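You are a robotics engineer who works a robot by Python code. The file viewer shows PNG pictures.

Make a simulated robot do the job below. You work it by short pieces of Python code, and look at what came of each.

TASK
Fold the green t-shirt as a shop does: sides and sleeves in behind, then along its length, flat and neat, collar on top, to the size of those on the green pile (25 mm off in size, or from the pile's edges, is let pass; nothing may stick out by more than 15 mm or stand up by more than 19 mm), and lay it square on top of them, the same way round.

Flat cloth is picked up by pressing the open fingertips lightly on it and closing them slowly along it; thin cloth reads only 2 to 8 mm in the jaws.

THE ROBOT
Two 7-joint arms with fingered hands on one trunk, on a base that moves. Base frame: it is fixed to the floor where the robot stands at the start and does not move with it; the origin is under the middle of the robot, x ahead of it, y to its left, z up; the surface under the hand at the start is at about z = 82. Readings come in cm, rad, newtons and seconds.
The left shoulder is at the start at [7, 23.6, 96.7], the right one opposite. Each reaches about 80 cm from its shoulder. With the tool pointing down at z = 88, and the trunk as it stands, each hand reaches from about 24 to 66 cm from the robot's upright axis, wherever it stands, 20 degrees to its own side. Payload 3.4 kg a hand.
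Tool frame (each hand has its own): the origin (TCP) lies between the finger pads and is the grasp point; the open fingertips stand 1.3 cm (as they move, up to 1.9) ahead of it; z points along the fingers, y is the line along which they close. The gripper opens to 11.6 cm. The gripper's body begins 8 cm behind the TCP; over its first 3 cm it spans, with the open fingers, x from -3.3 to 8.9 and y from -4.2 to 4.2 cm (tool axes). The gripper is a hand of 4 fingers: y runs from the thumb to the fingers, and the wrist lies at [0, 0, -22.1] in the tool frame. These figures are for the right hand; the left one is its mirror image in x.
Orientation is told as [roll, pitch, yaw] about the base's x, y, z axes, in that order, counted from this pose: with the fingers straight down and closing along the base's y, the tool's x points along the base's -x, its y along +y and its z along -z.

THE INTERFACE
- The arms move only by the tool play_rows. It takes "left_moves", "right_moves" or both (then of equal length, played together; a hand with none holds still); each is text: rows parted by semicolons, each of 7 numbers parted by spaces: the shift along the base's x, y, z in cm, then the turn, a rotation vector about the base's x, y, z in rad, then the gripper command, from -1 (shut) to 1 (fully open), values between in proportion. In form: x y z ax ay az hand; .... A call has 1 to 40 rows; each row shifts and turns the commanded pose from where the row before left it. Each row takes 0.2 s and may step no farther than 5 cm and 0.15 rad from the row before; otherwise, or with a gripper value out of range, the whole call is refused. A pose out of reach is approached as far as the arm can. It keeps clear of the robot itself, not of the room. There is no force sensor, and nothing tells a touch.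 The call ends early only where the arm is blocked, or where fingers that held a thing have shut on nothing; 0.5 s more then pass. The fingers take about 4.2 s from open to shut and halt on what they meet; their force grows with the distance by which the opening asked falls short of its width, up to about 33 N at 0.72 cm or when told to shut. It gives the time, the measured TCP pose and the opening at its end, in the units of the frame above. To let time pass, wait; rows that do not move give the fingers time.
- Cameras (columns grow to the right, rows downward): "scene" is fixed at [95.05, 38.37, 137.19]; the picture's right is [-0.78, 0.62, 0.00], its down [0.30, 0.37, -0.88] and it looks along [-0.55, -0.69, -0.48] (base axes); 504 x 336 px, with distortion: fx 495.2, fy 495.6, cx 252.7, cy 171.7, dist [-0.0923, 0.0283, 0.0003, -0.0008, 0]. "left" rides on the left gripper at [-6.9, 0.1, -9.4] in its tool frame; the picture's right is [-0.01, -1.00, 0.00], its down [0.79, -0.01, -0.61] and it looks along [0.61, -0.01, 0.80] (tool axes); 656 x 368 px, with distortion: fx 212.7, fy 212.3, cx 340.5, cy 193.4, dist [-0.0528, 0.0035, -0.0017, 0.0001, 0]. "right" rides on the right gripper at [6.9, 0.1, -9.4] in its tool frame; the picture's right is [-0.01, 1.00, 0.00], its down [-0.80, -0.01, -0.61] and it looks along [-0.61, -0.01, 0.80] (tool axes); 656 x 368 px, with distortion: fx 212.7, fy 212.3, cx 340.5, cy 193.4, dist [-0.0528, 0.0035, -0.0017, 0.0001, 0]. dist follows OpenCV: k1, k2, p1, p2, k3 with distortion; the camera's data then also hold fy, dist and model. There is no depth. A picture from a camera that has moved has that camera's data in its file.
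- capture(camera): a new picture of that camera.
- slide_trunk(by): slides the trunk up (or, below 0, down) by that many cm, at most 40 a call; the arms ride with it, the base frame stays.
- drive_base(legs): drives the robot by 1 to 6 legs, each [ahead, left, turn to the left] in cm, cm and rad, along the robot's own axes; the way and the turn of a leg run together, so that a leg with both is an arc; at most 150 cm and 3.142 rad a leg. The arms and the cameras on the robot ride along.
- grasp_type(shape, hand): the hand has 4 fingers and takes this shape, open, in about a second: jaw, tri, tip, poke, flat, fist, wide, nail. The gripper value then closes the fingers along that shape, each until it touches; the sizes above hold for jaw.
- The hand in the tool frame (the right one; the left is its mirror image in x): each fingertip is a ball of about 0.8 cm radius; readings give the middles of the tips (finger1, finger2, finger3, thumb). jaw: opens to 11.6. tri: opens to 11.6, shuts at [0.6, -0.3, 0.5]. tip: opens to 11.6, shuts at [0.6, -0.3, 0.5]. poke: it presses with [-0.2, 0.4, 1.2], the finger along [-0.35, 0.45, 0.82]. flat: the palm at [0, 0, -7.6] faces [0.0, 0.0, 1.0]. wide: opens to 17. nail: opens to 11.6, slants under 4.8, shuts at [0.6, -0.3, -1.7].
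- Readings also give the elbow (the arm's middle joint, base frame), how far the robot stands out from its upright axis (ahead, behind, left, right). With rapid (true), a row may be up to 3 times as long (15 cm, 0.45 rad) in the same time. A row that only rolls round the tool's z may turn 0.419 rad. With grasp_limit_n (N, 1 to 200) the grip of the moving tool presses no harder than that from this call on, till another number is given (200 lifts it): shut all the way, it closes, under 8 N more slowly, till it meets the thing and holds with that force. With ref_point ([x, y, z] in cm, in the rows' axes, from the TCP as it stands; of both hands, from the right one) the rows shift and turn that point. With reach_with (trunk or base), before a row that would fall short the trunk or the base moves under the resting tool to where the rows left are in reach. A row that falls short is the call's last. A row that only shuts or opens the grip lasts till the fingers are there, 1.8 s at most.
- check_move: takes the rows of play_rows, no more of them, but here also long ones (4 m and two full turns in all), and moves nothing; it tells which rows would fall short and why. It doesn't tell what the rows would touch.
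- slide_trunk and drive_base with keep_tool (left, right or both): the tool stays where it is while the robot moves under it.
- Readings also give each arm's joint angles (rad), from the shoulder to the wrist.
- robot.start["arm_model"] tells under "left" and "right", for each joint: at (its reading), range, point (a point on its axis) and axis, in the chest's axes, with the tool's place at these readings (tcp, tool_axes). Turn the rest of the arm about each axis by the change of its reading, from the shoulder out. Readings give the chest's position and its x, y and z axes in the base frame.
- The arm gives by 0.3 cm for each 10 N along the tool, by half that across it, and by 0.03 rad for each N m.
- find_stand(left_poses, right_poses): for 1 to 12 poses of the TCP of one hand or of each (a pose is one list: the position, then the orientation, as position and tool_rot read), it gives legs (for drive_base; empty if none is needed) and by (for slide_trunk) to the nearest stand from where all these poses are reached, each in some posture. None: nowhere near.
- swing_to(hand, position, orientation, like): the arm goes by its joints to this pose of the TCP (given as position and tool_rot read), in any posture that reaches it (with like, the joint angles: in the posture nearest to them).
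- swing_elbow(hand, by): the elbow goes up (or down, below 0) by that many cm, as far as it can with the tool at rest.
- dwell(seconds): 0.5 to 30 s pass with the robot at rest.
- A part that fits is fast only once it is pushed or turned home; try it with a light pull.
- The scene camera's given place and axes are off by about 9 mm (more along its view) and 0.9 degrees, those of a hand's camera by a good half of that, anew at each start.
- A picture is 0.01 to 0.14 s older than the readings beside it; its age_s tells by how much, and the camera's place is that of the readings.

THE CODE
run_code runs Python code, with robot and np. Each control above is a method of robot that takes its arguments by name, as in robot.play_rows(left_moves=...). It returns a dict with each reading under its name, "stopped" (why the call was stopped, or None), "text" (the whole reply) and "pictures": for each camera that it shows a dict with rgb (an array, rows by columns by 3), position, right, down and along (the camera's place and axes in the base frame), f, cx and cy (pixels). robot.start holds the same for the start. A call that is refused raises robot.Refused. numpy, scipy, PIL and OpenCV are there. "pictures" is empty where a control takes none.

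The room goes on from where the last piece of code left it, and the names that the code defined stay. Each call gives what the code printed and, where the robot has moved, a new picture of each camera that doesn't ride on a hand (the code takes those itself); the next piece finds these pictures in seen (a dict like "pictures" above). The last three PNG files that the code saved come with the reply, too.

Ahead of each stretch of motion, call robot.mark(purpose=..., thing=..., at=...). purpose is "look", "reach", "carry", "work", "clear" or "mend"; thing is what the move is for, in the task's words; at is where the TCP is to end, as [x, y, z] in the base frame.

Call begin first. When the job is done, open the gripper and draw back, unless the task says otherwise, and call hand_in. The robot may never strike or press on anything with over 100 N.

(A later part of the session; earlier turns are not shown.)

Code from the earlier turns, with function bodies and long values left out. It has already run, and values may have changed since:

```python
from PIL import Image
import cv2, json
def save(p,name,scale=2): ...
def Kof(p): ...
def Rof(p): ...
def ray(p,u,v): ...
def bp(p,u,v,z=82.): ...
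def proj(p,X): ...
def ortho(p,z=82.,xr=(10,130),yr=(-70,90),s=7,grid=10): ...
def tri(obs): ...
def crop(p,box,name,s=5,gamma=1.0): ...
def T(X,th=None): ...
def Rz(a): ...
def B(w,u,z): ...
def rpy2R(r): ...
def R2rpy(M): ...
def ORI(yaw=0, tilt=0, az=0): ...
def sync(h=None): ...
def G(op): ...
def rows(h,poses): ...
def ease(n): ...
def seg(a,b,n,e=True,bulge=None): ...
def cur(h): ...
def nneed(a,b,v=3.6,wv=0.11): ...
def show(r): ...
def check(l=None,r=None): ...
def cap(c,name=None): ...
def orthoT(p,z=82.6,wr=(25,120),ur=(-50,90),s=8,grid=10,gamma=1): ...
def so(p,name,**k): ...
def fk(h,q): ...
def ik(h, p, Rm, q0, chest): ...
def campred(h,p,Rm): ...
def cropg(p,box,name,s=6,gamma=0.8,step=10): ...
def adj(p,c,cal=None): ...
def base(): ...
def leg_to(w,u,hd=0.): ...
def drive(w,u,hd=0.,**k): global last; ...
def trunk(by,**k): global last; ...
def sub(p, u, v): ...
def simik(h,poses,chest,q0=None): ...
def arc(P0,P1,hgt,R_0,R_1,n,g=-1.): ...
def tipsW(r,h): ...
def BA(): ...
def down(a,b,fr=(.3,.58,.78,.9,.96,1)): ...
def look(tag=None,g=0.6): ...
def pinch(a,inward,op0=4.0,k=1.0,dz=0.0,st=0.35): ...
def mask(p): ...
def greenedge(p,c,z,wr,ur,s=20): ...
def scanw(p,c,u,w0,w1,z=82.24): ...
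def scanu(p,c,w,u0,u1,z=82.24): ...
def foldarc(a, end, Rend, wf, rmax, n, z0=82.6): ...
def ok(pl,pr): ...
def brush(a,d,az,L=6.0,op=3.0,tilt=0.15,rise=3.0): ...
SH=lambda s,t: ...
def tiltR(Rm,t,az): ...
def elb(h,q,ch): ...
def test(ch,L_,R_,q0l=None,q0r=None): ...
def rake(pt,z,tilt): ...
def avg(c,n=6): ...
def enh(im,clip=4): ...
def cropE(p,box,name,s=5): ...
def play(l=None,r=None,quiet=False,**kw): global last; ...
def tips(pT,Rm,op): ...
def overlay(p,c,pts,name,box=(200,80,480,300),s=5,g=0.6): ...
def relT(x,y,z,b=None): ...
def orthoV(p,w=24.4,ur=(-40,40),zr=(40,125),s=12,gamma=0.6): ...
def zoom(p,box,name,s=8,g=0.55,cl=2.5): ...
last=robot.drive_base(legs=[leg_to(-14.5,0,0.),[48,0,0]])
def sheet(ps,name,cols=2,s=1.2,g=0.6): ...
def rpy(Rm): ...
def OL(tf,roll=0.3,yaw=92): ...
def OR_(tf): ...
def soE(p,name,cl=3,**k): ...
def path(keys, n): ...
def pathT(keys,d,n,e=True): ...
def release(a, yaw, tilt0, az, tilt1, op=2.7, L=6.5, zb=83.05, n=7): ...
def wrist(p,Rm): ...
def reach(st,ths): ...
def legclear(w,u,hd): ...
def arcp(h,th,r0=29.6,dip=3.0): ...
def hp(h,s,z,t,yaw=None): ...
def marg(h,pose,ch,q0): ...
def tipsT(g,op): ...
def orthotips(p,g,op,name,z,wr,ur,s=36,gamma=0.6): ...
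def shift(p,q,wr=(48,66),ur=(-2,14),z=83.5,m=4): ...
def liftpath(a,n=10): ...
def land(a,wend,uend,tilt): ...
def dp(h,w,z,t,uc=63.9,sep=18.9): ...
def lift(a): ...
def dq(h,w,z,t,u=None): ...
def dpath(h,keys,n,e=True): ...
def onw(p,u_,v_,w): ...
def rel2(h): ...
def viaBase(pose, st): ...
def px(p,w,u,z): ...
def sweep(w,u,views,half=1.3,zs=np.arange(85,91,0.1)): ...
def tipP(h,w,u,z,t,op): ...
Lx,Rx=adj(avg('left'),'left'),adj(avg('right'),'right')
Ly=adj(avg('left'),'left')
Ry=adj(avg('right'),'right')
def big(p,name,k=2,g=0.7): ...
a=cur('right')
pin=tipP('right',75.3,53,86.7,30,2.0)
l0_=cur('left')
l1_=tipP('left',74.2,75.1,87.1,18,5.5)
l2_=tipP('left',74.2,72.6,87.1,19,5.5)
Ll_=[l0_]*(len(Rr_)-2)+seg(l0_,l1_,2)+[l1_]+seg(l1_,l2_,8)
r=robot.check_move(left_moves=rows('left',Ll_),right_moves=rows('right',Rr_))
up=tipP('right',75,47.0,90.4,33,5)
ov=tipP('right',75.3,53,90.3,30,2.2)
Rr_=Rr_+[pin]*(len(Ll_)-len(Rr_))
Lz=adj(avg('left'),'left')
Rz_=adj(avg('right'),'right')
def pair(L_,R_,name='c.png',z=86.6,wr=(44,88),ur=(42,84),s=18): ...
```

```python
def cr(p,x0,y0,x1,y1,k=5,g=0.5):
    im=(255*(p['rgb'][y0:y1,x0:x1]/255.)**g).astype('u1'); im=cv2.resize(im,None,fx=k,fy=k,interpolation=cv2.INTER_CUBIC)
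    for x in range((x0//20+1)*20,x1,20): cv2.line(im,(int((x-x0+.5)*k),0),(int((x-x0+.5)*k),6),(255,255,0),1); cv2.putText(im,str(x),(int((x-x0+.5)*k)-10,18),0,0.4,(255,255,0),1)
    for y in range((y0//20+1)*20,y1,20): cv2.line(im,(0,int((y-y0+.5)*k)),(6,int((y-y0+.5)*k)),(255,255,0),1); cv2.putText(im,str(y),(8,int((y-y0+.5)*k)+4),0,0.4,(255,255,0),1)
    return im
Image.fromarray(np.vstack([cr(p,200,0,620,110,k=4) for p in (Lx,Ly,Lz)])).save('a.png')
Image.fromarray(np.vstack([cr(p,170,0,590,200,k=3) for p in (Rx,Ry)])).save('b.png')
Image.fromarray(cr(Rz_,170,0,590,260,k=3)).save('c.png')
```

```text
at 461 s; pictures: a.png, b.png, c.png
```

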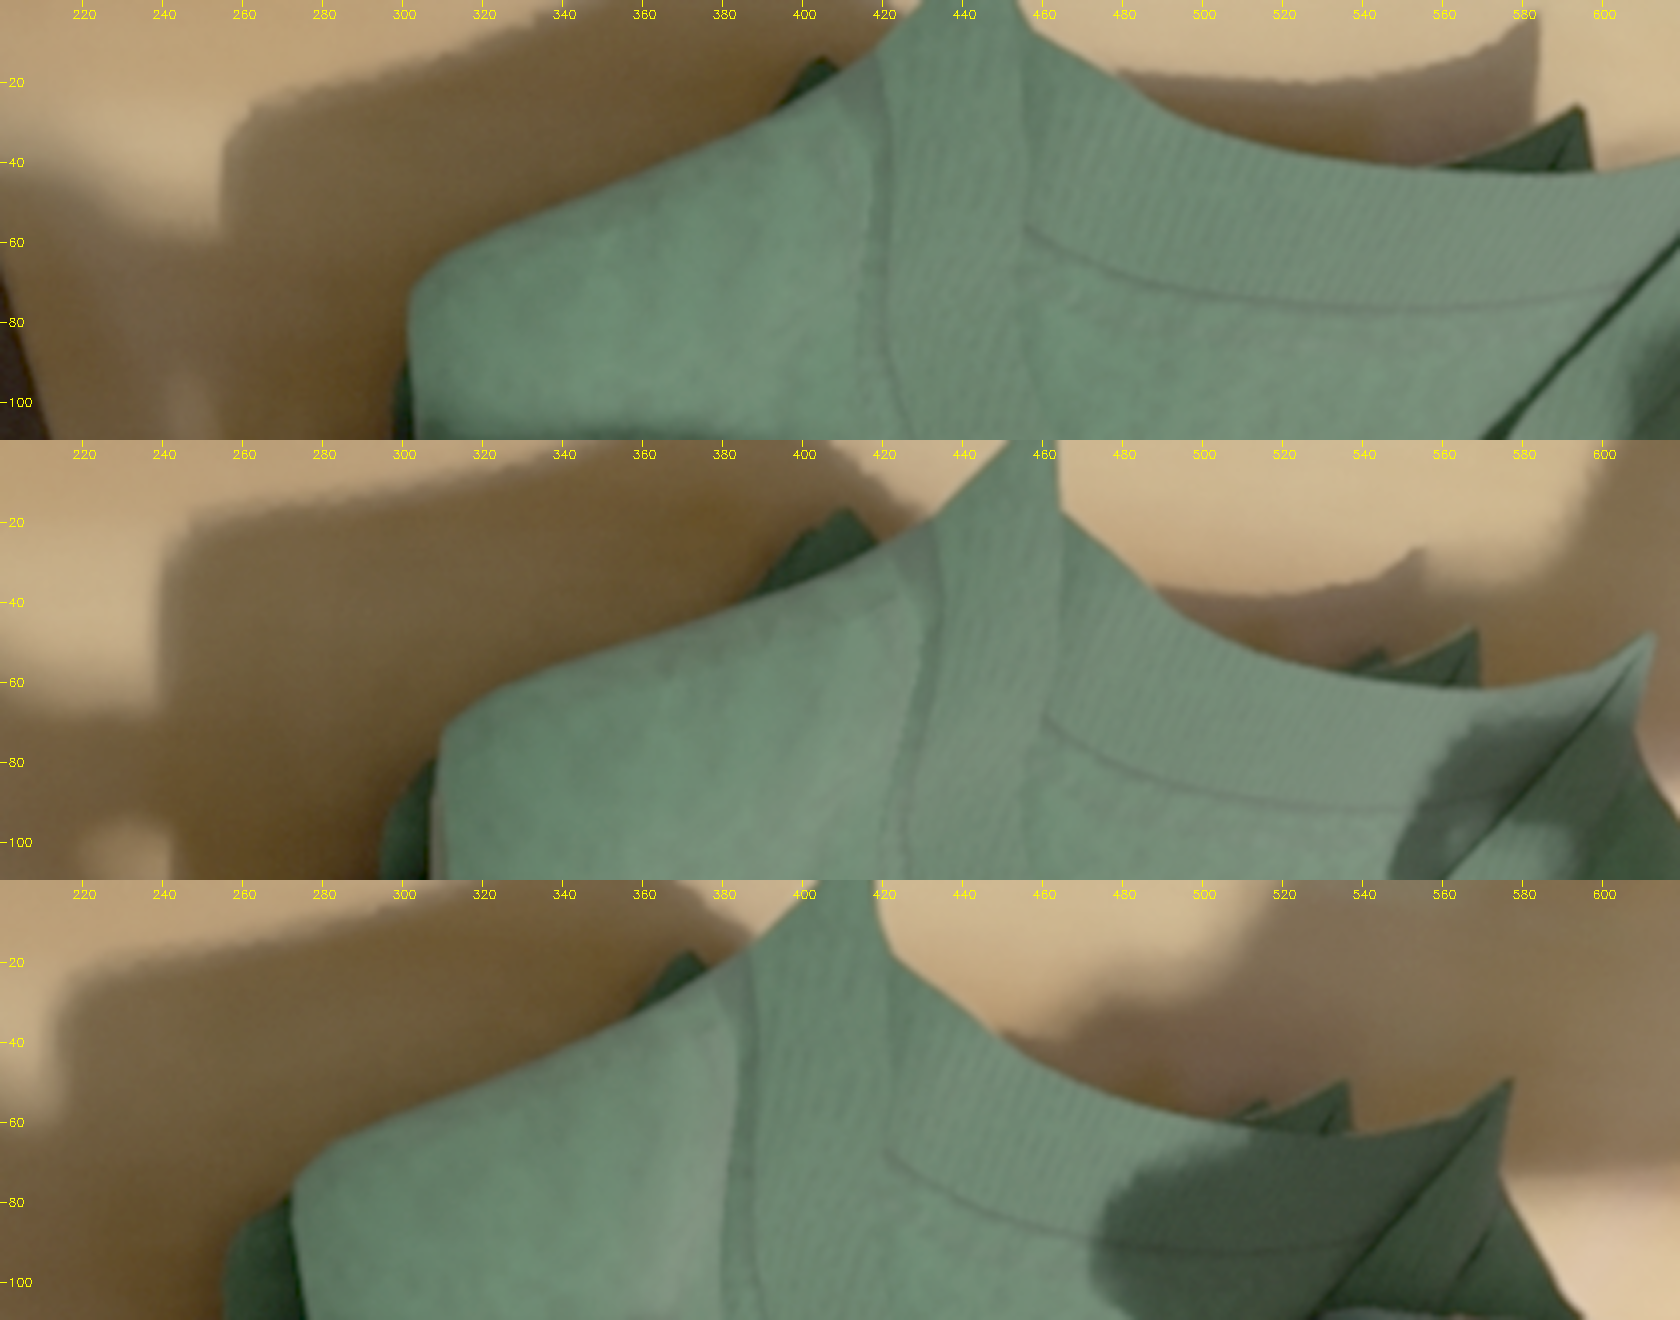

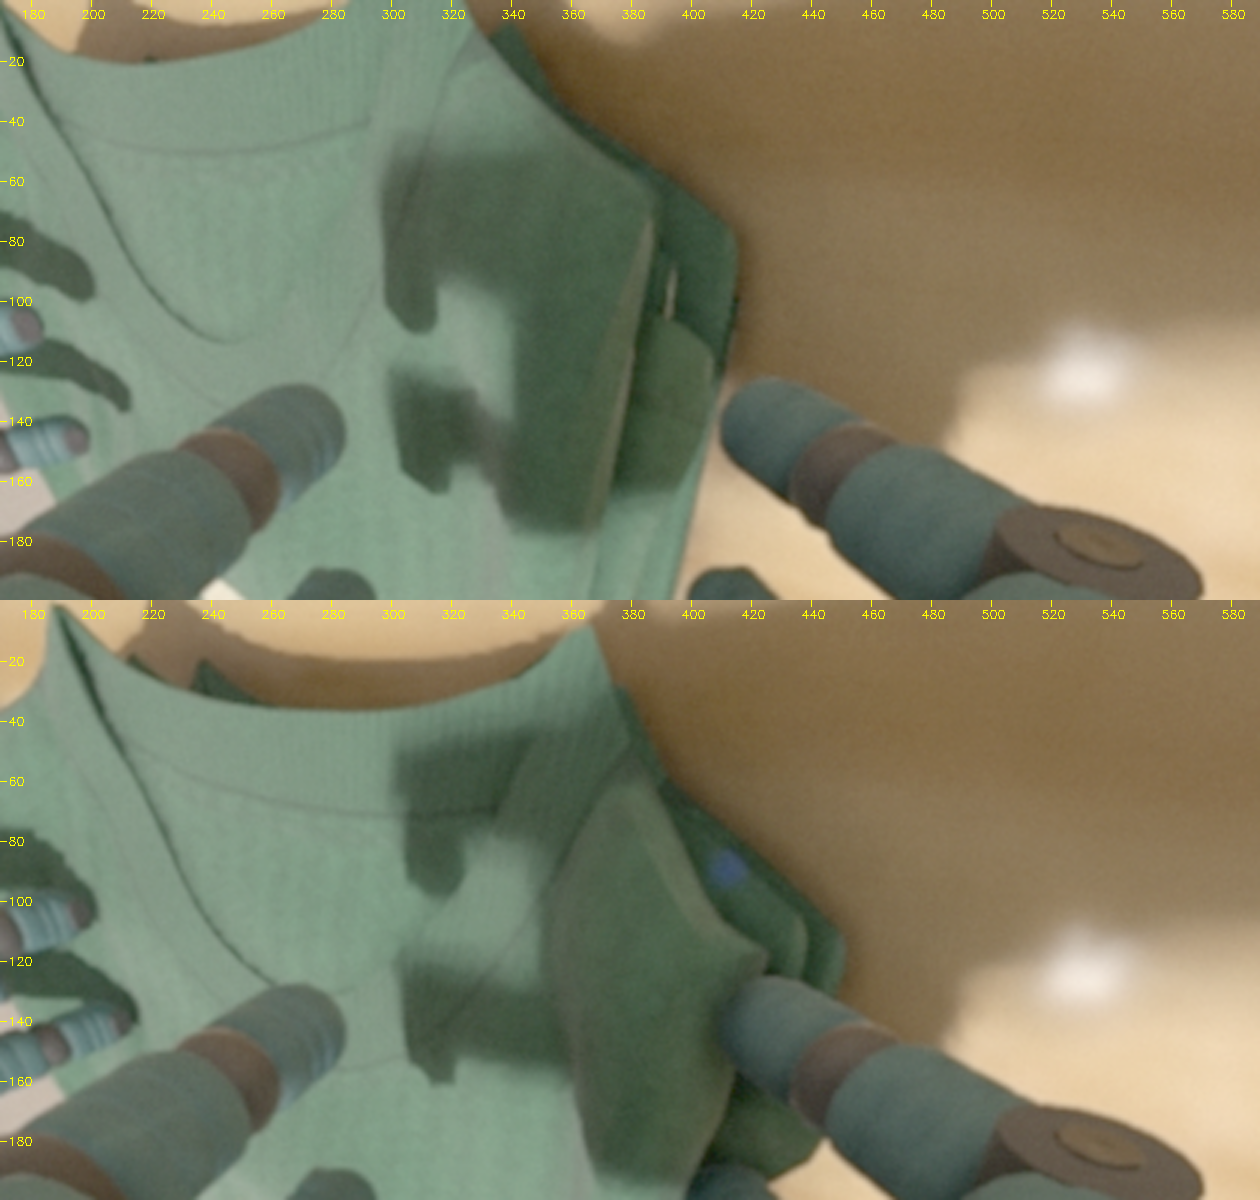

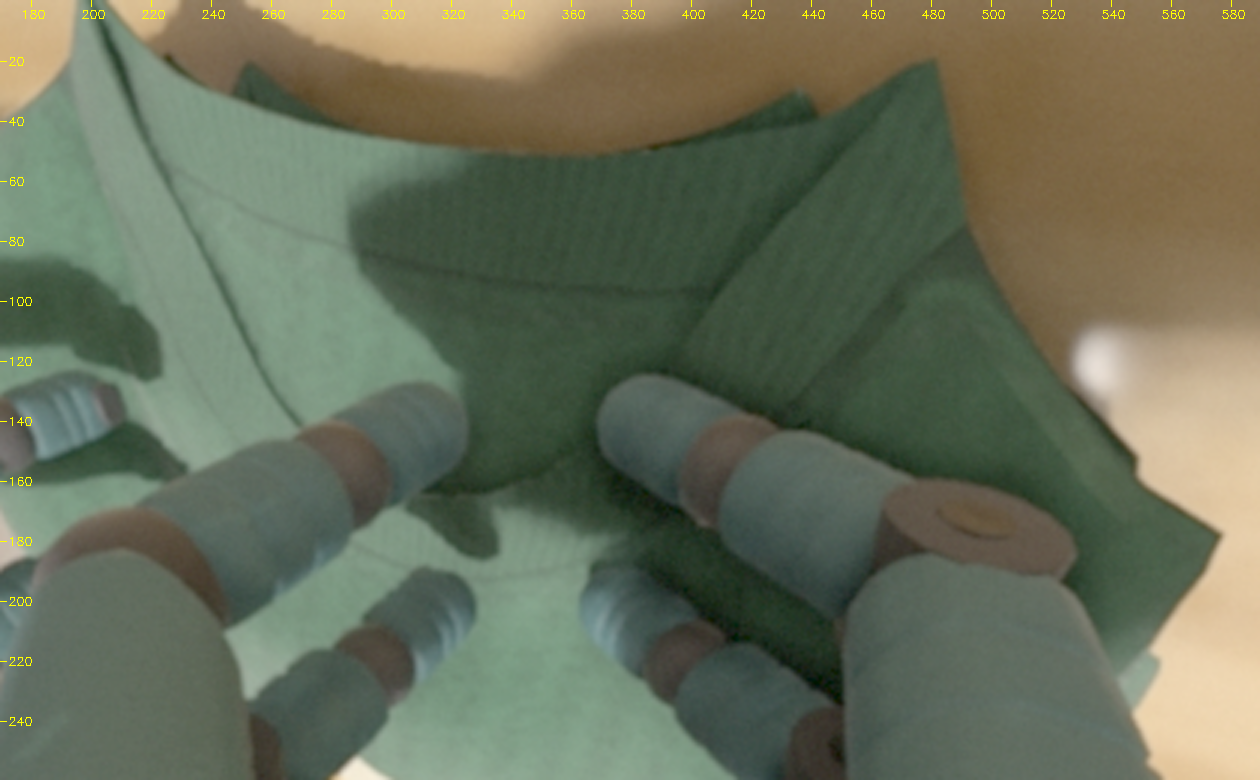

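```python
def onz(p,u_,v_,z):
    d=T(ray(p,u_,v_)); o=T(np.array(p['position'])); return (o+d*(z-o[2])/d[2]).round(1)
print('pile right tip now',[ (T(x[0]).round(1),x[1]) for x in [tri([(Lz,536,49.5),(Rz_,436,30)])]])
print('pile left tip now',[ (T(x[0]).round(1),x[1]) for x in [tri([(Lz,371.5,17.5),(Rz_,224,18)])]])
for z in (85.2,85.7):
  print(z,'left tip',onz(Lx,405,13.5,z),onz(Ly,411,16,z),onz(Lz,371.5,17.5,z))
  print(z,'right tip',onz(Lx,594,25.5,z),onz(Ly,568,46.5,z),onz(Lz,536,49.5,z))
  print(z,'left shoulder edge',onz(Lx,297,100,z),onz(Ly,294.5,100,z),onz(Lz,254.5,100,z))
print('lower shirt right corner',onz(Rx,415,80,83.5),onz(Ry,451,112,83.5))
print('top pile shirt right corner',onz(Rx,394,90,85.2),onz(Ry,438,110,85.2))
print('my right tip',T(tri([(Lz,577,49),(Rz_,480,19)])[0]).round(1))
print(Lx.get('age_s'),[k for k in Lx])
```

```text
pile right tip now [(array([81.5, 52.1, 84.2]), [array([-0.3,  0.7]), array([ 0.3, -1.2])])]
pile left tip now [(array([82.6, 66.8, 84.1]), [array([-0.2,  1.6]), array([-0.3, -1.2])])]
85.2 left tip [83.  71.4 85.2] [82.7 68.1 85.2] [82.6 67.3 85.2]
85.2 right tip [83.4 57.8 85.2] [81.9 54.6 85.2] [81.6 53.6 85.2]
85.2 left shoulder edge [78.7 77.5 85.2] [78.9 74.3 85.2] [78.9 73.8 85.2]
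85.7 left tip [83.  71.6 85.7] [82.7 68.4 85.7] [82.6 67.5 85.7]
85.7 right tip [83.4 58.5 85.7] [81.9 55.4 85.7] [81.6 54.4 85.7]
85.7 left shoulder edge [78.8 77.5 85.7] [79.  74.4 85.7] [79.  73.8 85.7]
lower shirt right corner [78.7 48.7 83.5] [77.1 46.2 83.5]
top pile shirt right corner [78.3 49.4 85.2] [77.6 46.7 85.2]
my right tip [81.8 50.4 86.2]
0.02 ['position', 'right', 'down', 'along', 'f', 'cx', 'cy', 'fy', 'dist', 'model', 'age_s', 'rgb']
at 461 s; pictures: none, as the robot has not moved
```

```python
zoom(Ly,(220,80,340,345),'a.png',s=5,g=0.45); zoom(Lz,(195,80,315,345),'b.png',s=5,g=0.45)
Image.fromarray(np.hstack([np.array(Image.open('a.png')),np.array(Image.open('b.png'))])).save('c.png')
zoom(Lz,(205,95,300,200),'a.png',s=10,g=0.4); zoom(Ly,(240,95,335,200),'b.png',s=10,g=0.4)
print(robot.capture(camera='left')['text'][:1500])
```

```text
taken
at 461 s; pictures: c.png, a.png, b.png
```

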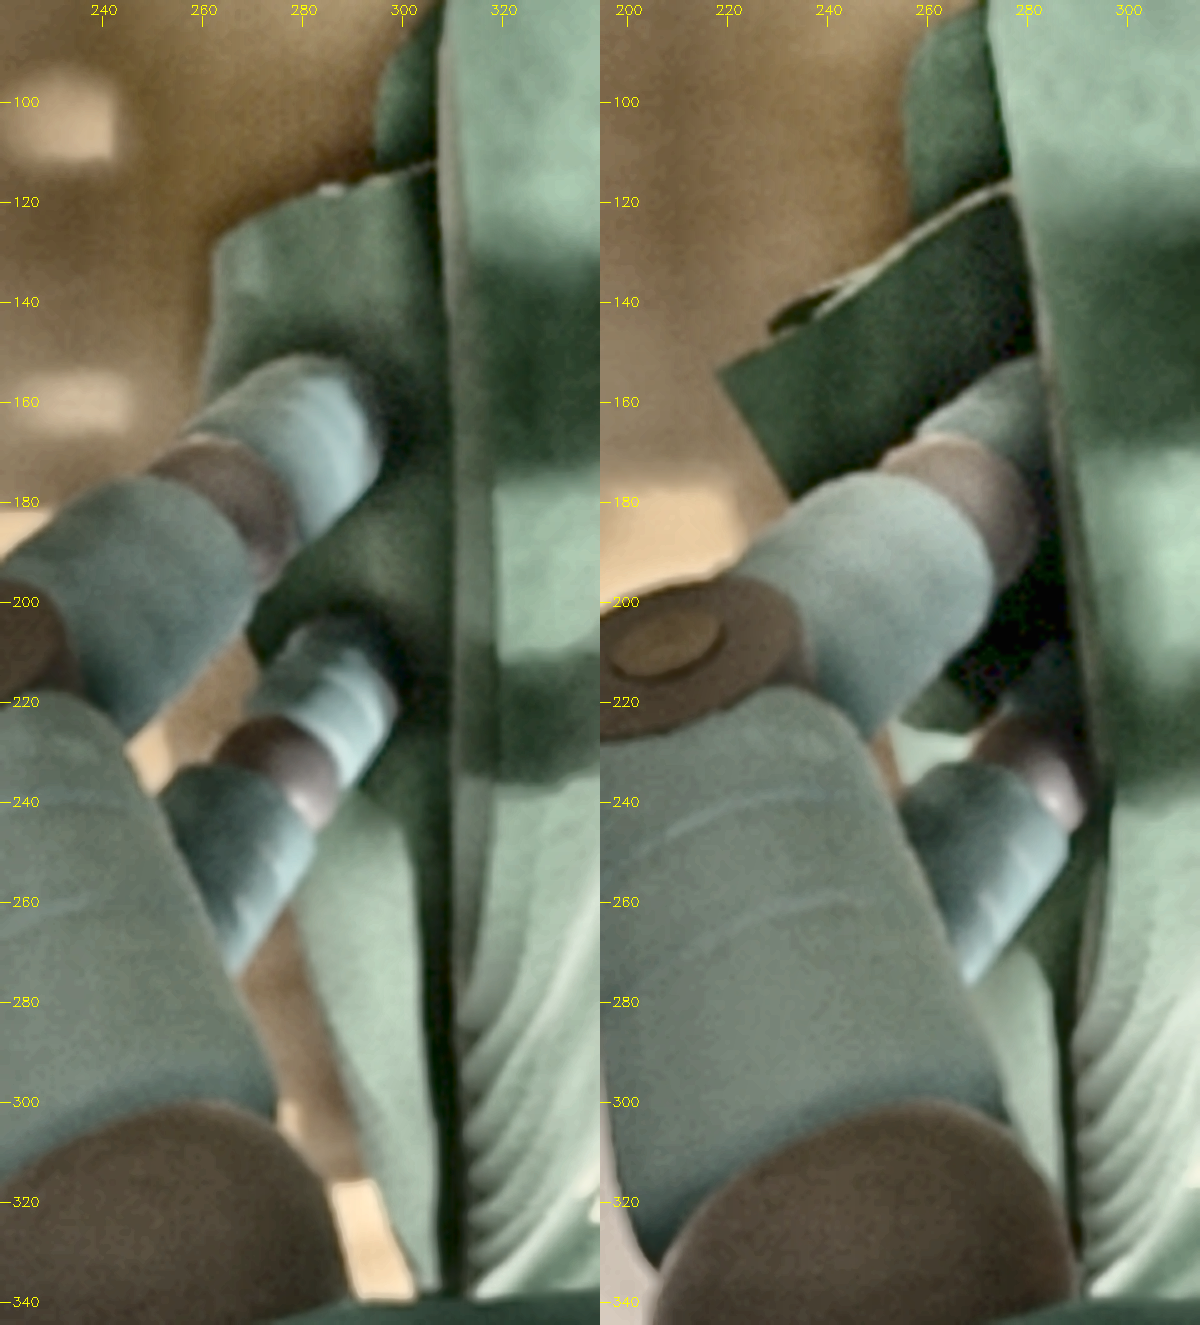

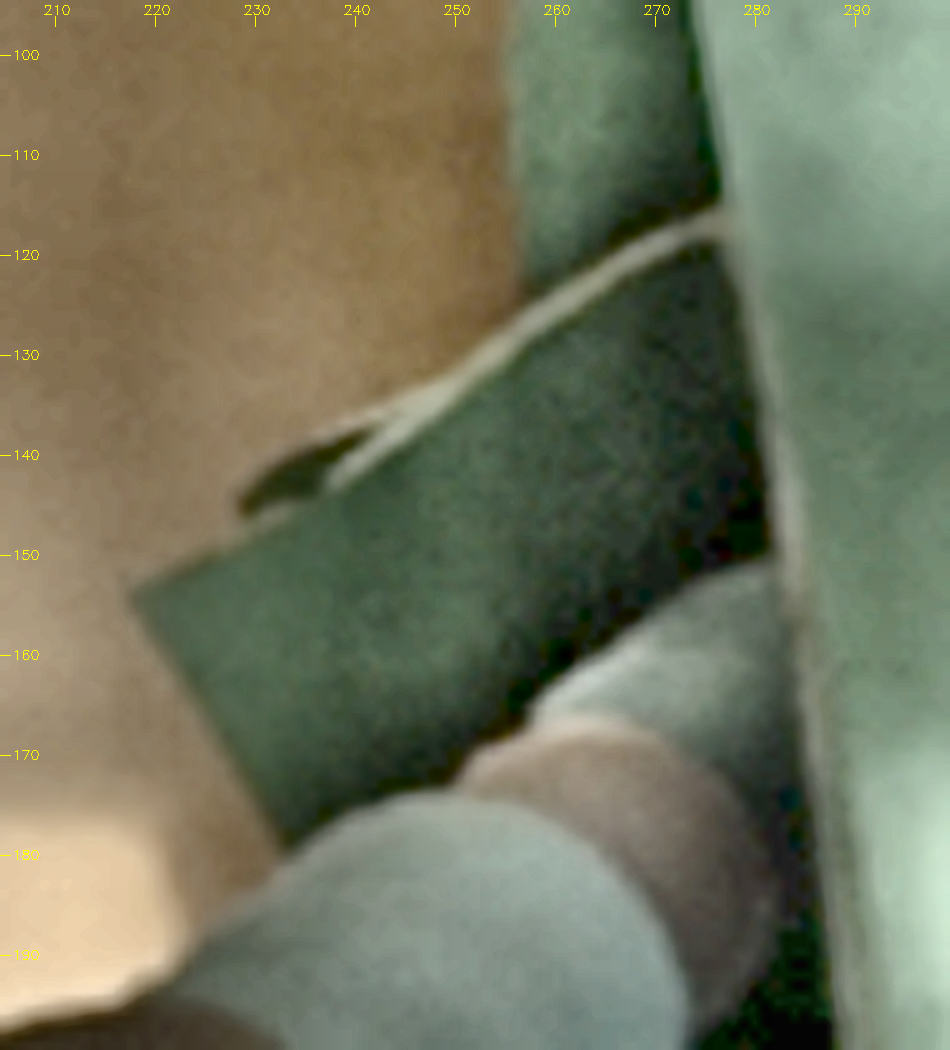

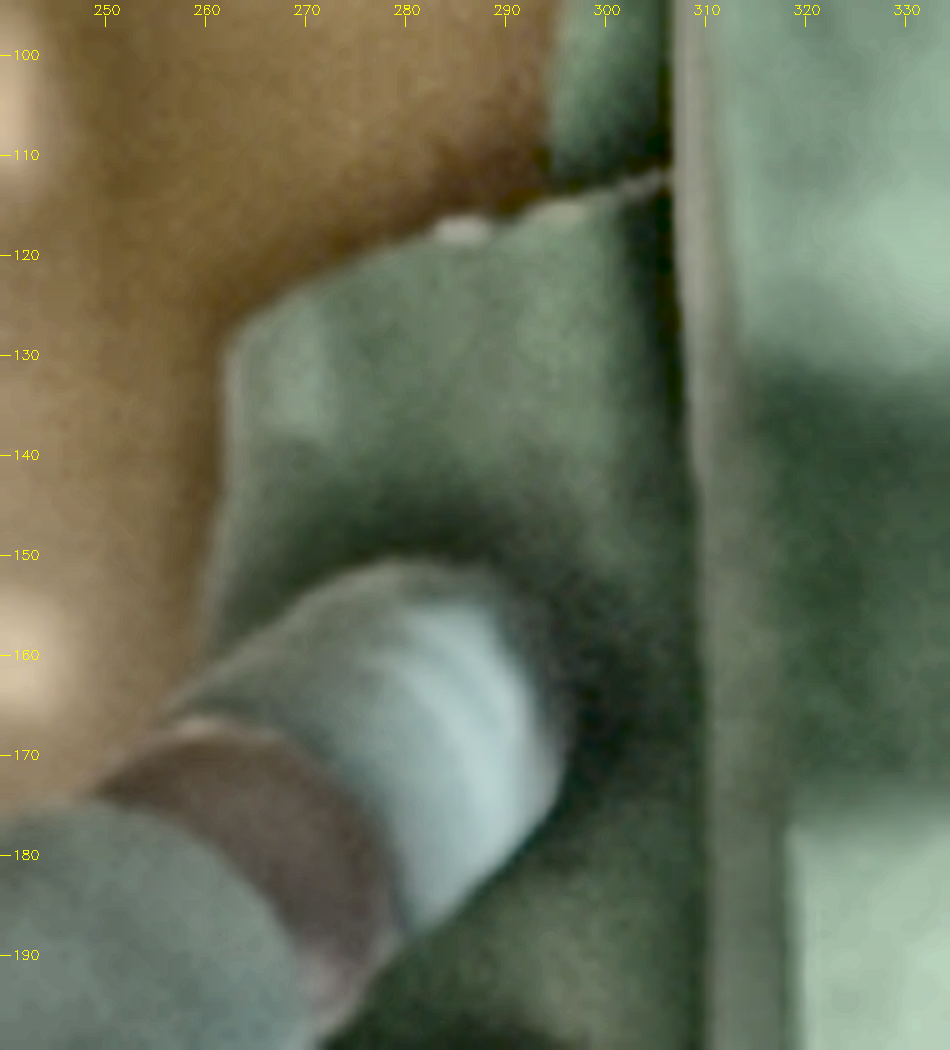

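```python
l3_=tipP('left',74.2,70.6,87.1,22,5.5)
Ll_=seg(cur('left'),l3_,7); ok(Ll_,None)
robot.mark(purpose='mend',thing='green t-shirt: lower left flap that sticks out',at=list(map(float,l3_[0])))
res=play(Ll_,None); print(res['left_fingertips'],res['right_fingertips'])
L2z=adj(avg('left'),'left'); R2z=adj(avg('right'),'right')
big(L2z,'a.png',g=0.55); big(R2z,'b.png',g=0.55)
pair(Lz,L2z,wr=(50,84),ur=(60,84),s=28)
```

```text
t 463.4 stopped None base [38.58, 20.21, 0.244] chest z 122.77
  left T [73.94 67.55 89.04] cmd [74.2  67.5  88.89] rot [-0.375, -0.004, -0.251] open 5.44 q [1.215, 0.487, -1.365, 1.045, -1.484, 1.431, -1.576] elb [ 44.  74. 114.]
  right T [75.17 54.44 88.5 ] cmd [75.3  54.31 88.03] rot [-0.525, -0.003, 2.89] open 2.14 q [1.007, 0.513, -1.36, 1.688, -2.093, 1.021, 0.065] elb [ 74.  13. 110.]
[[-1.87, 3.51, 0.35], [1.93, 3.48, 0.45], [1.88, -3.46, 0.5], [-1.99, -3.53, 0.5]] [[1.89, 1.9, 0.55], [-1.93, 1.82, 0.37], [-1.9, -1.76, 0.4], [1.85, -1.86, 0.36]]
at 464 s; pictures: scene, a.png, b.png, c.png
```

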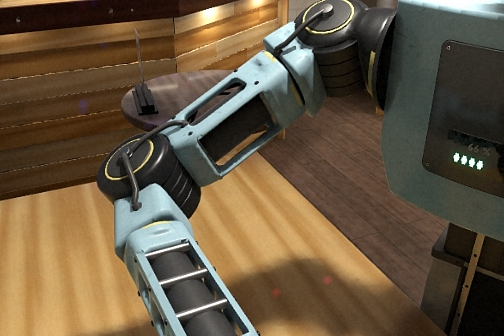

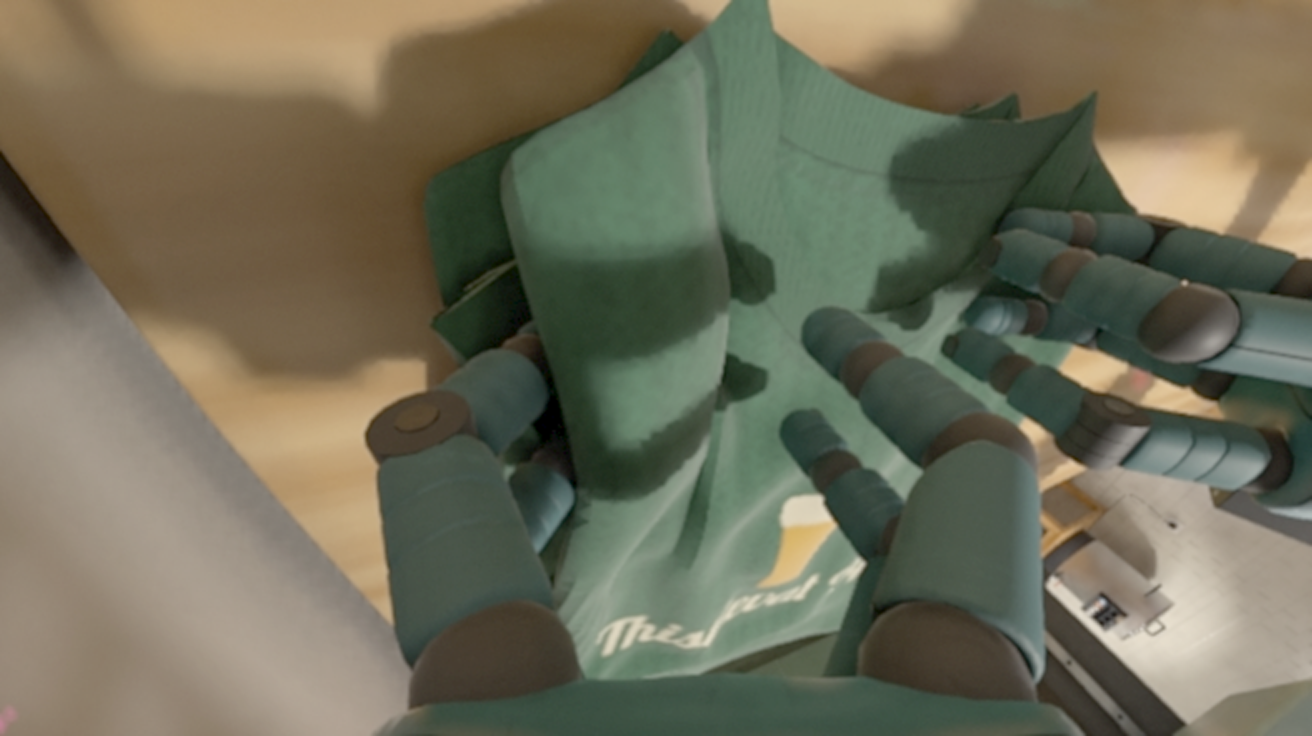

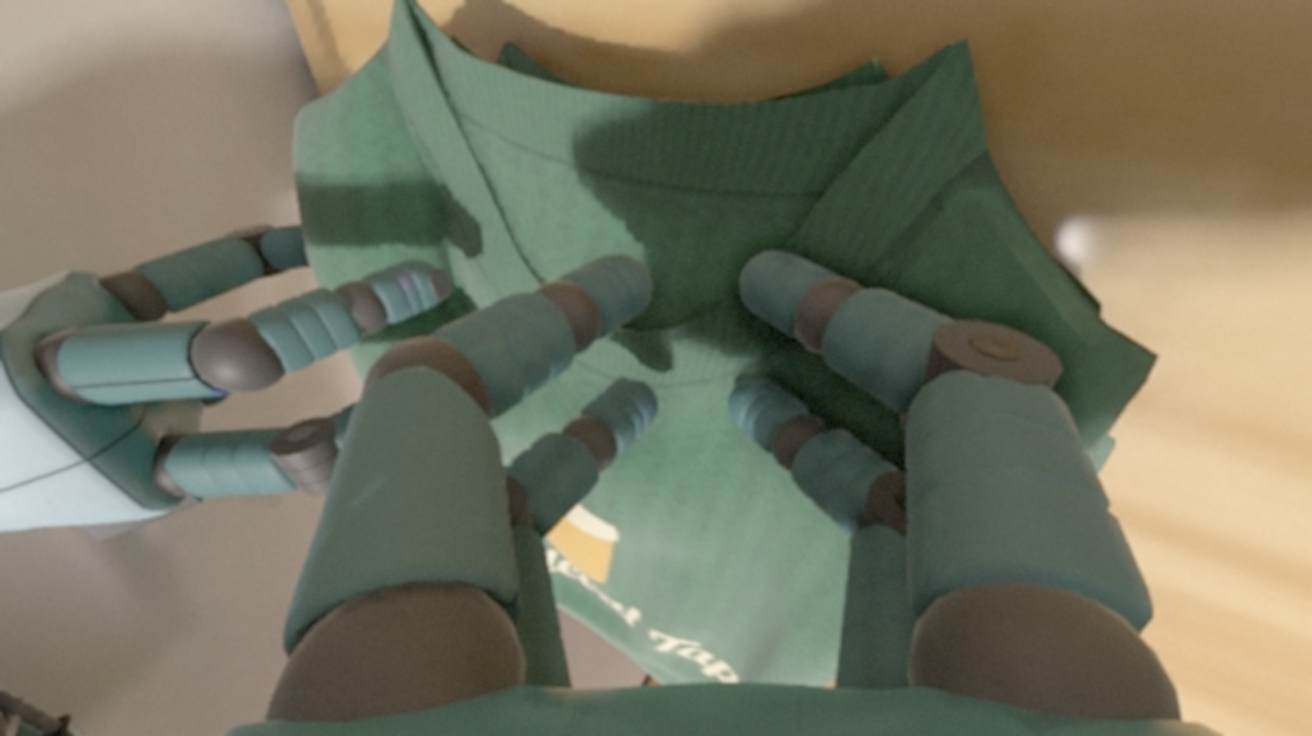

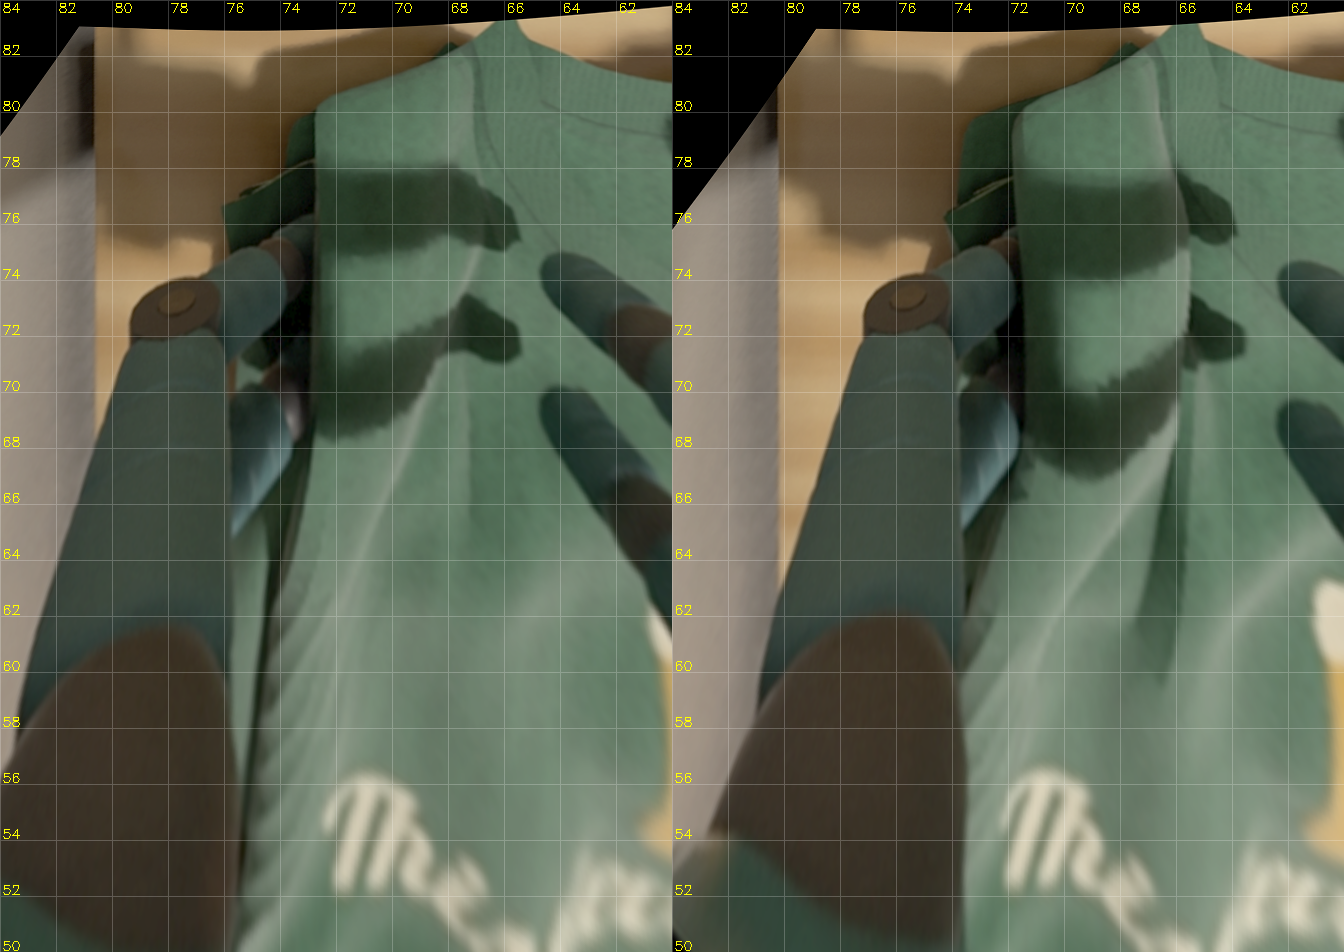

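```python
l4_=tipP('left',74.2,69.7,87.1,23,5.5); l5_=tipP('left',74.2,69.8,88.0,23,5.5); l6_=tipP('left',74.2,74.3,90.6,18,5.5); l7_=tipP('left',74.2,76.3,93.5,12,5.5)
Ll_=seg(cur('left'),l4_,4)+seg(l4_,l5_,3)+seg(l5_,l6_,7,e=False)+seg(l6_,l7_,4); ok(Ll_,None)
ch=list(last['chest position'])+[last['robot x, y, heading'][2]]
print([T(elb('left',q_,ch)).round(0) for q_,e in simik('left',[l4_,l6_,l7_],ch)], T(l7_[0]-22.1*l7_[1][:,2]))
robot.mark(purpose='mend',thing='green t-shirt: lower left flap that sticks out',at=list(map(float,l7_[0])))
res=play(Ll_,None)
L3z=adj(avg('left'),'left'); R3z=adj(avg('right'),'right')
big(L3z,'a.png',g=0.55); big(R3z,'b.png',g=0.55)
pair(L2z,L3z,wr=(44,86),ur=(58,84),s=24)
```

```text
[array([ 26.,  81., 117.]), array([ 25.,  81., 119.]), array([ 25.,  81., 120.])] [ 74.2         77.52638023 116.34422228]
t 467.8 stopped None base [38.59, 20.21, 0.244] chest z 122.77
  left T [74.   72.95 94.86] cmd [74.2  72.93 94.73] rot [-0.209, -0.005, -0.251] open 5.44 q [1.354, 0.541, -1.386, 1.084, -1.56, 1.536, -1.546] elb [ 43.  75. 118.]
  right T [75.17 54.48 88.53] cmd [75.3  54.31 88.03] rot [-0.527, -0.003, 2.889] open 2.18 q [1.007, 0.513, -1.358, 1.689, -2.093, 1.021, 0.066] elb [ 74.  13. 110.]
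at 468 s; pictures: scene, a.png, b.png, c.png
```

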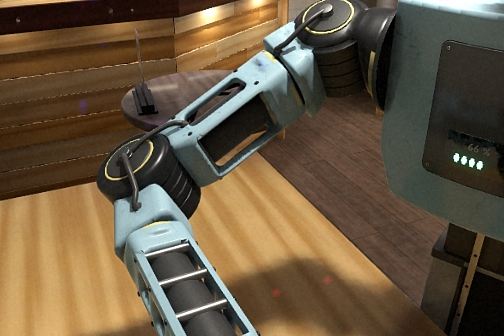

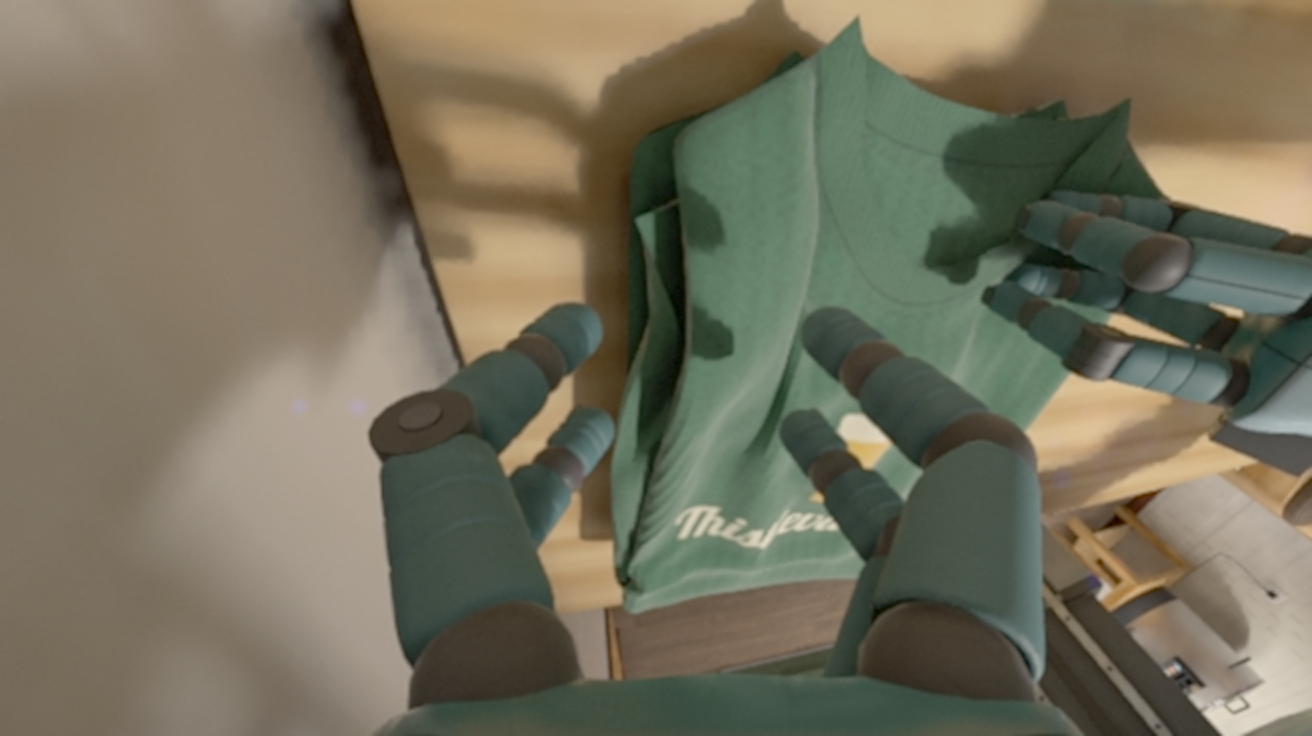

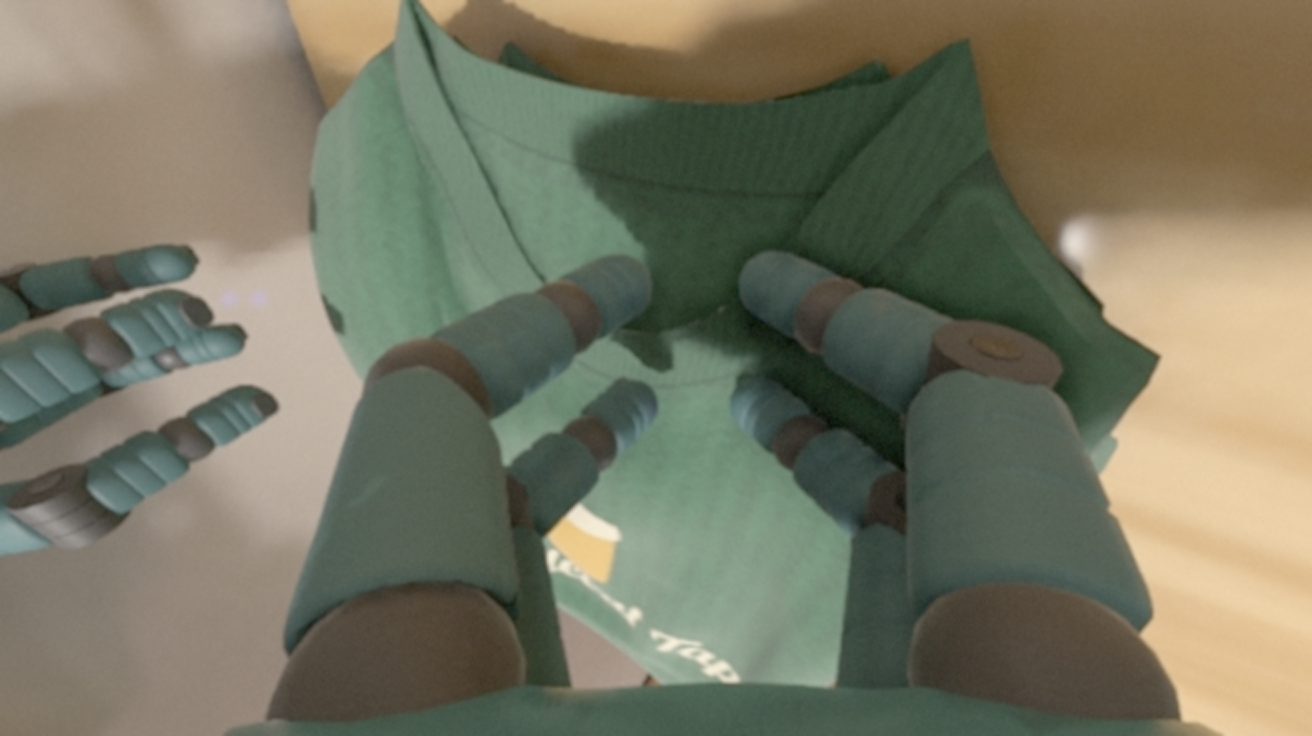

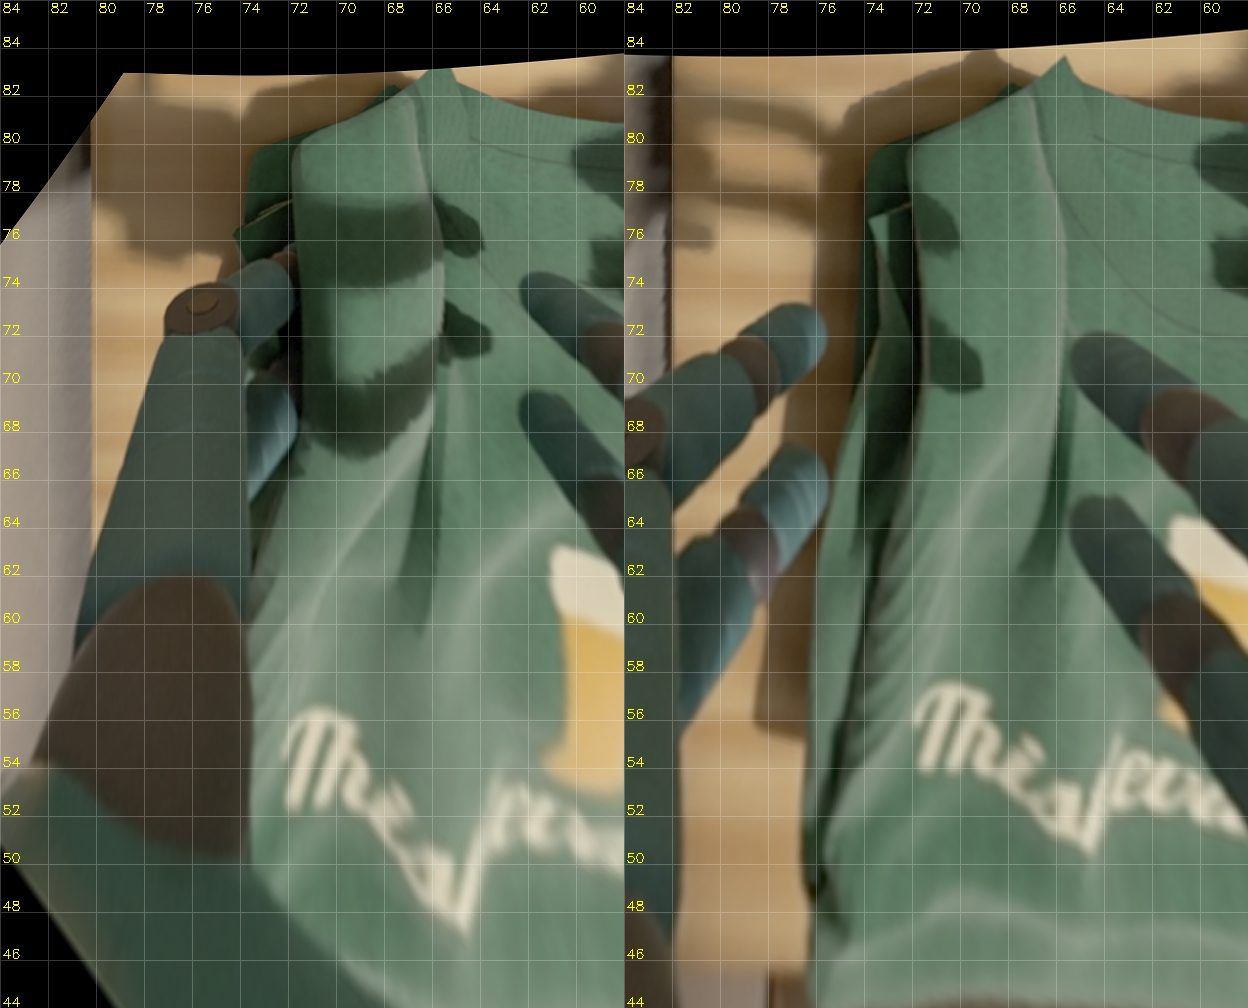

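```python
def onu(p,u_,v_,uu):
    d=T(ray(p,u_,v_)); o=T(np.array(p['position'])); return (o+d*(uu-o[1])/d[1]).round(1)
for pt in[(199,22),(180,38),(161,60),(156,85),(155,115),(160,150),(172,175)]:
    print(pt,[onu(R3z,*pt,uu) for uu in(69,70.5,72)])
print('before arch',[onu(Ry,*pt,72) for pt in[(153,48),(153,70),(158,90),(175,135)]])
print('shoulder corner',[(T(x[0]).round(1),x[1]) for x in [tri([(L3z,340,67),(R3z,161,61)])]])
print('left collar tip',[(T(x[0]).round(1),x[1]) for x in [tri([(L3z,429,8),(R3z,204,-3)])]])
print('right collar tip',[(T(x[0]).round(1),x[1]) for x in [tri([(L3z,565,49),(R3z,484,19.5)])]])
zoom(L3z,(290,40,430,320),'a.png',s=5,g=0.5); zoom(R3z,(130,0,330,200),'b.png',s=6,g=0.6)
print(T(L3z['position']),T(R3z['position']))
```

```text
(199, 22) [array([82.4, 69. , 84.9]), array([82.5, 70.5, 84. ]), array([82.6, 72. , 83.1])]
(180, 38) [array([81.5, 69. , 86.7]), array([81.5, 70.5, 85.9]), array([81.5, 72. , 85.2])]
(161, 60) [array([80.3, 69. , 88.5]), array([80.2, 70.5, 87.9]), array([80.2, 72. , 87.3])]
(156, 85) [array([78.9, 69. , 89.5]), array([78.7, 70.5, 88.9]), array([78.5, 72. , 88.4])]
(155, 115) [array([77.1, 69. , 90.4]), array([76.7, 70.5, 89.9]), array([76.4, 72. , 89.4])]
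(160, 150) [array([74.7, 69. , 91.2]), array([74.1, 70.5, 90.8]), array([73.6, 72. , 90.4])]
(172, 175) [array([72.5, 69. , 91.3]), array([71.8, 70.5, 90.9]), array([71.1, 72. , 90.5])]
before arch [array([80.6, 72. , 88.3]), array([78.8, 72. , 89.1]), array([77.1, 72. , 89.4]), array([72.5, 72. , 89.7])]
shoulder corner [(array([80. , 72.1, 87.3]), [array([-0. , -1.2]), array([0.4, 1.1])])]
left collar tip [(array([83.6, 65.5, 86.3]), [array([-0.5,  1.9]), array([-0.8, -2.4])])]
right collar tip [(array([81.8, 50.3, 86.1]), [array([-0.3,  0.5]), array([ 0.4, -1.4])])]
[ 81.73609692  75.54571506 104.36729049] [81.31314607 49.98507314 96.58160058]
at 468 s; pictures: a.png, b.png
```

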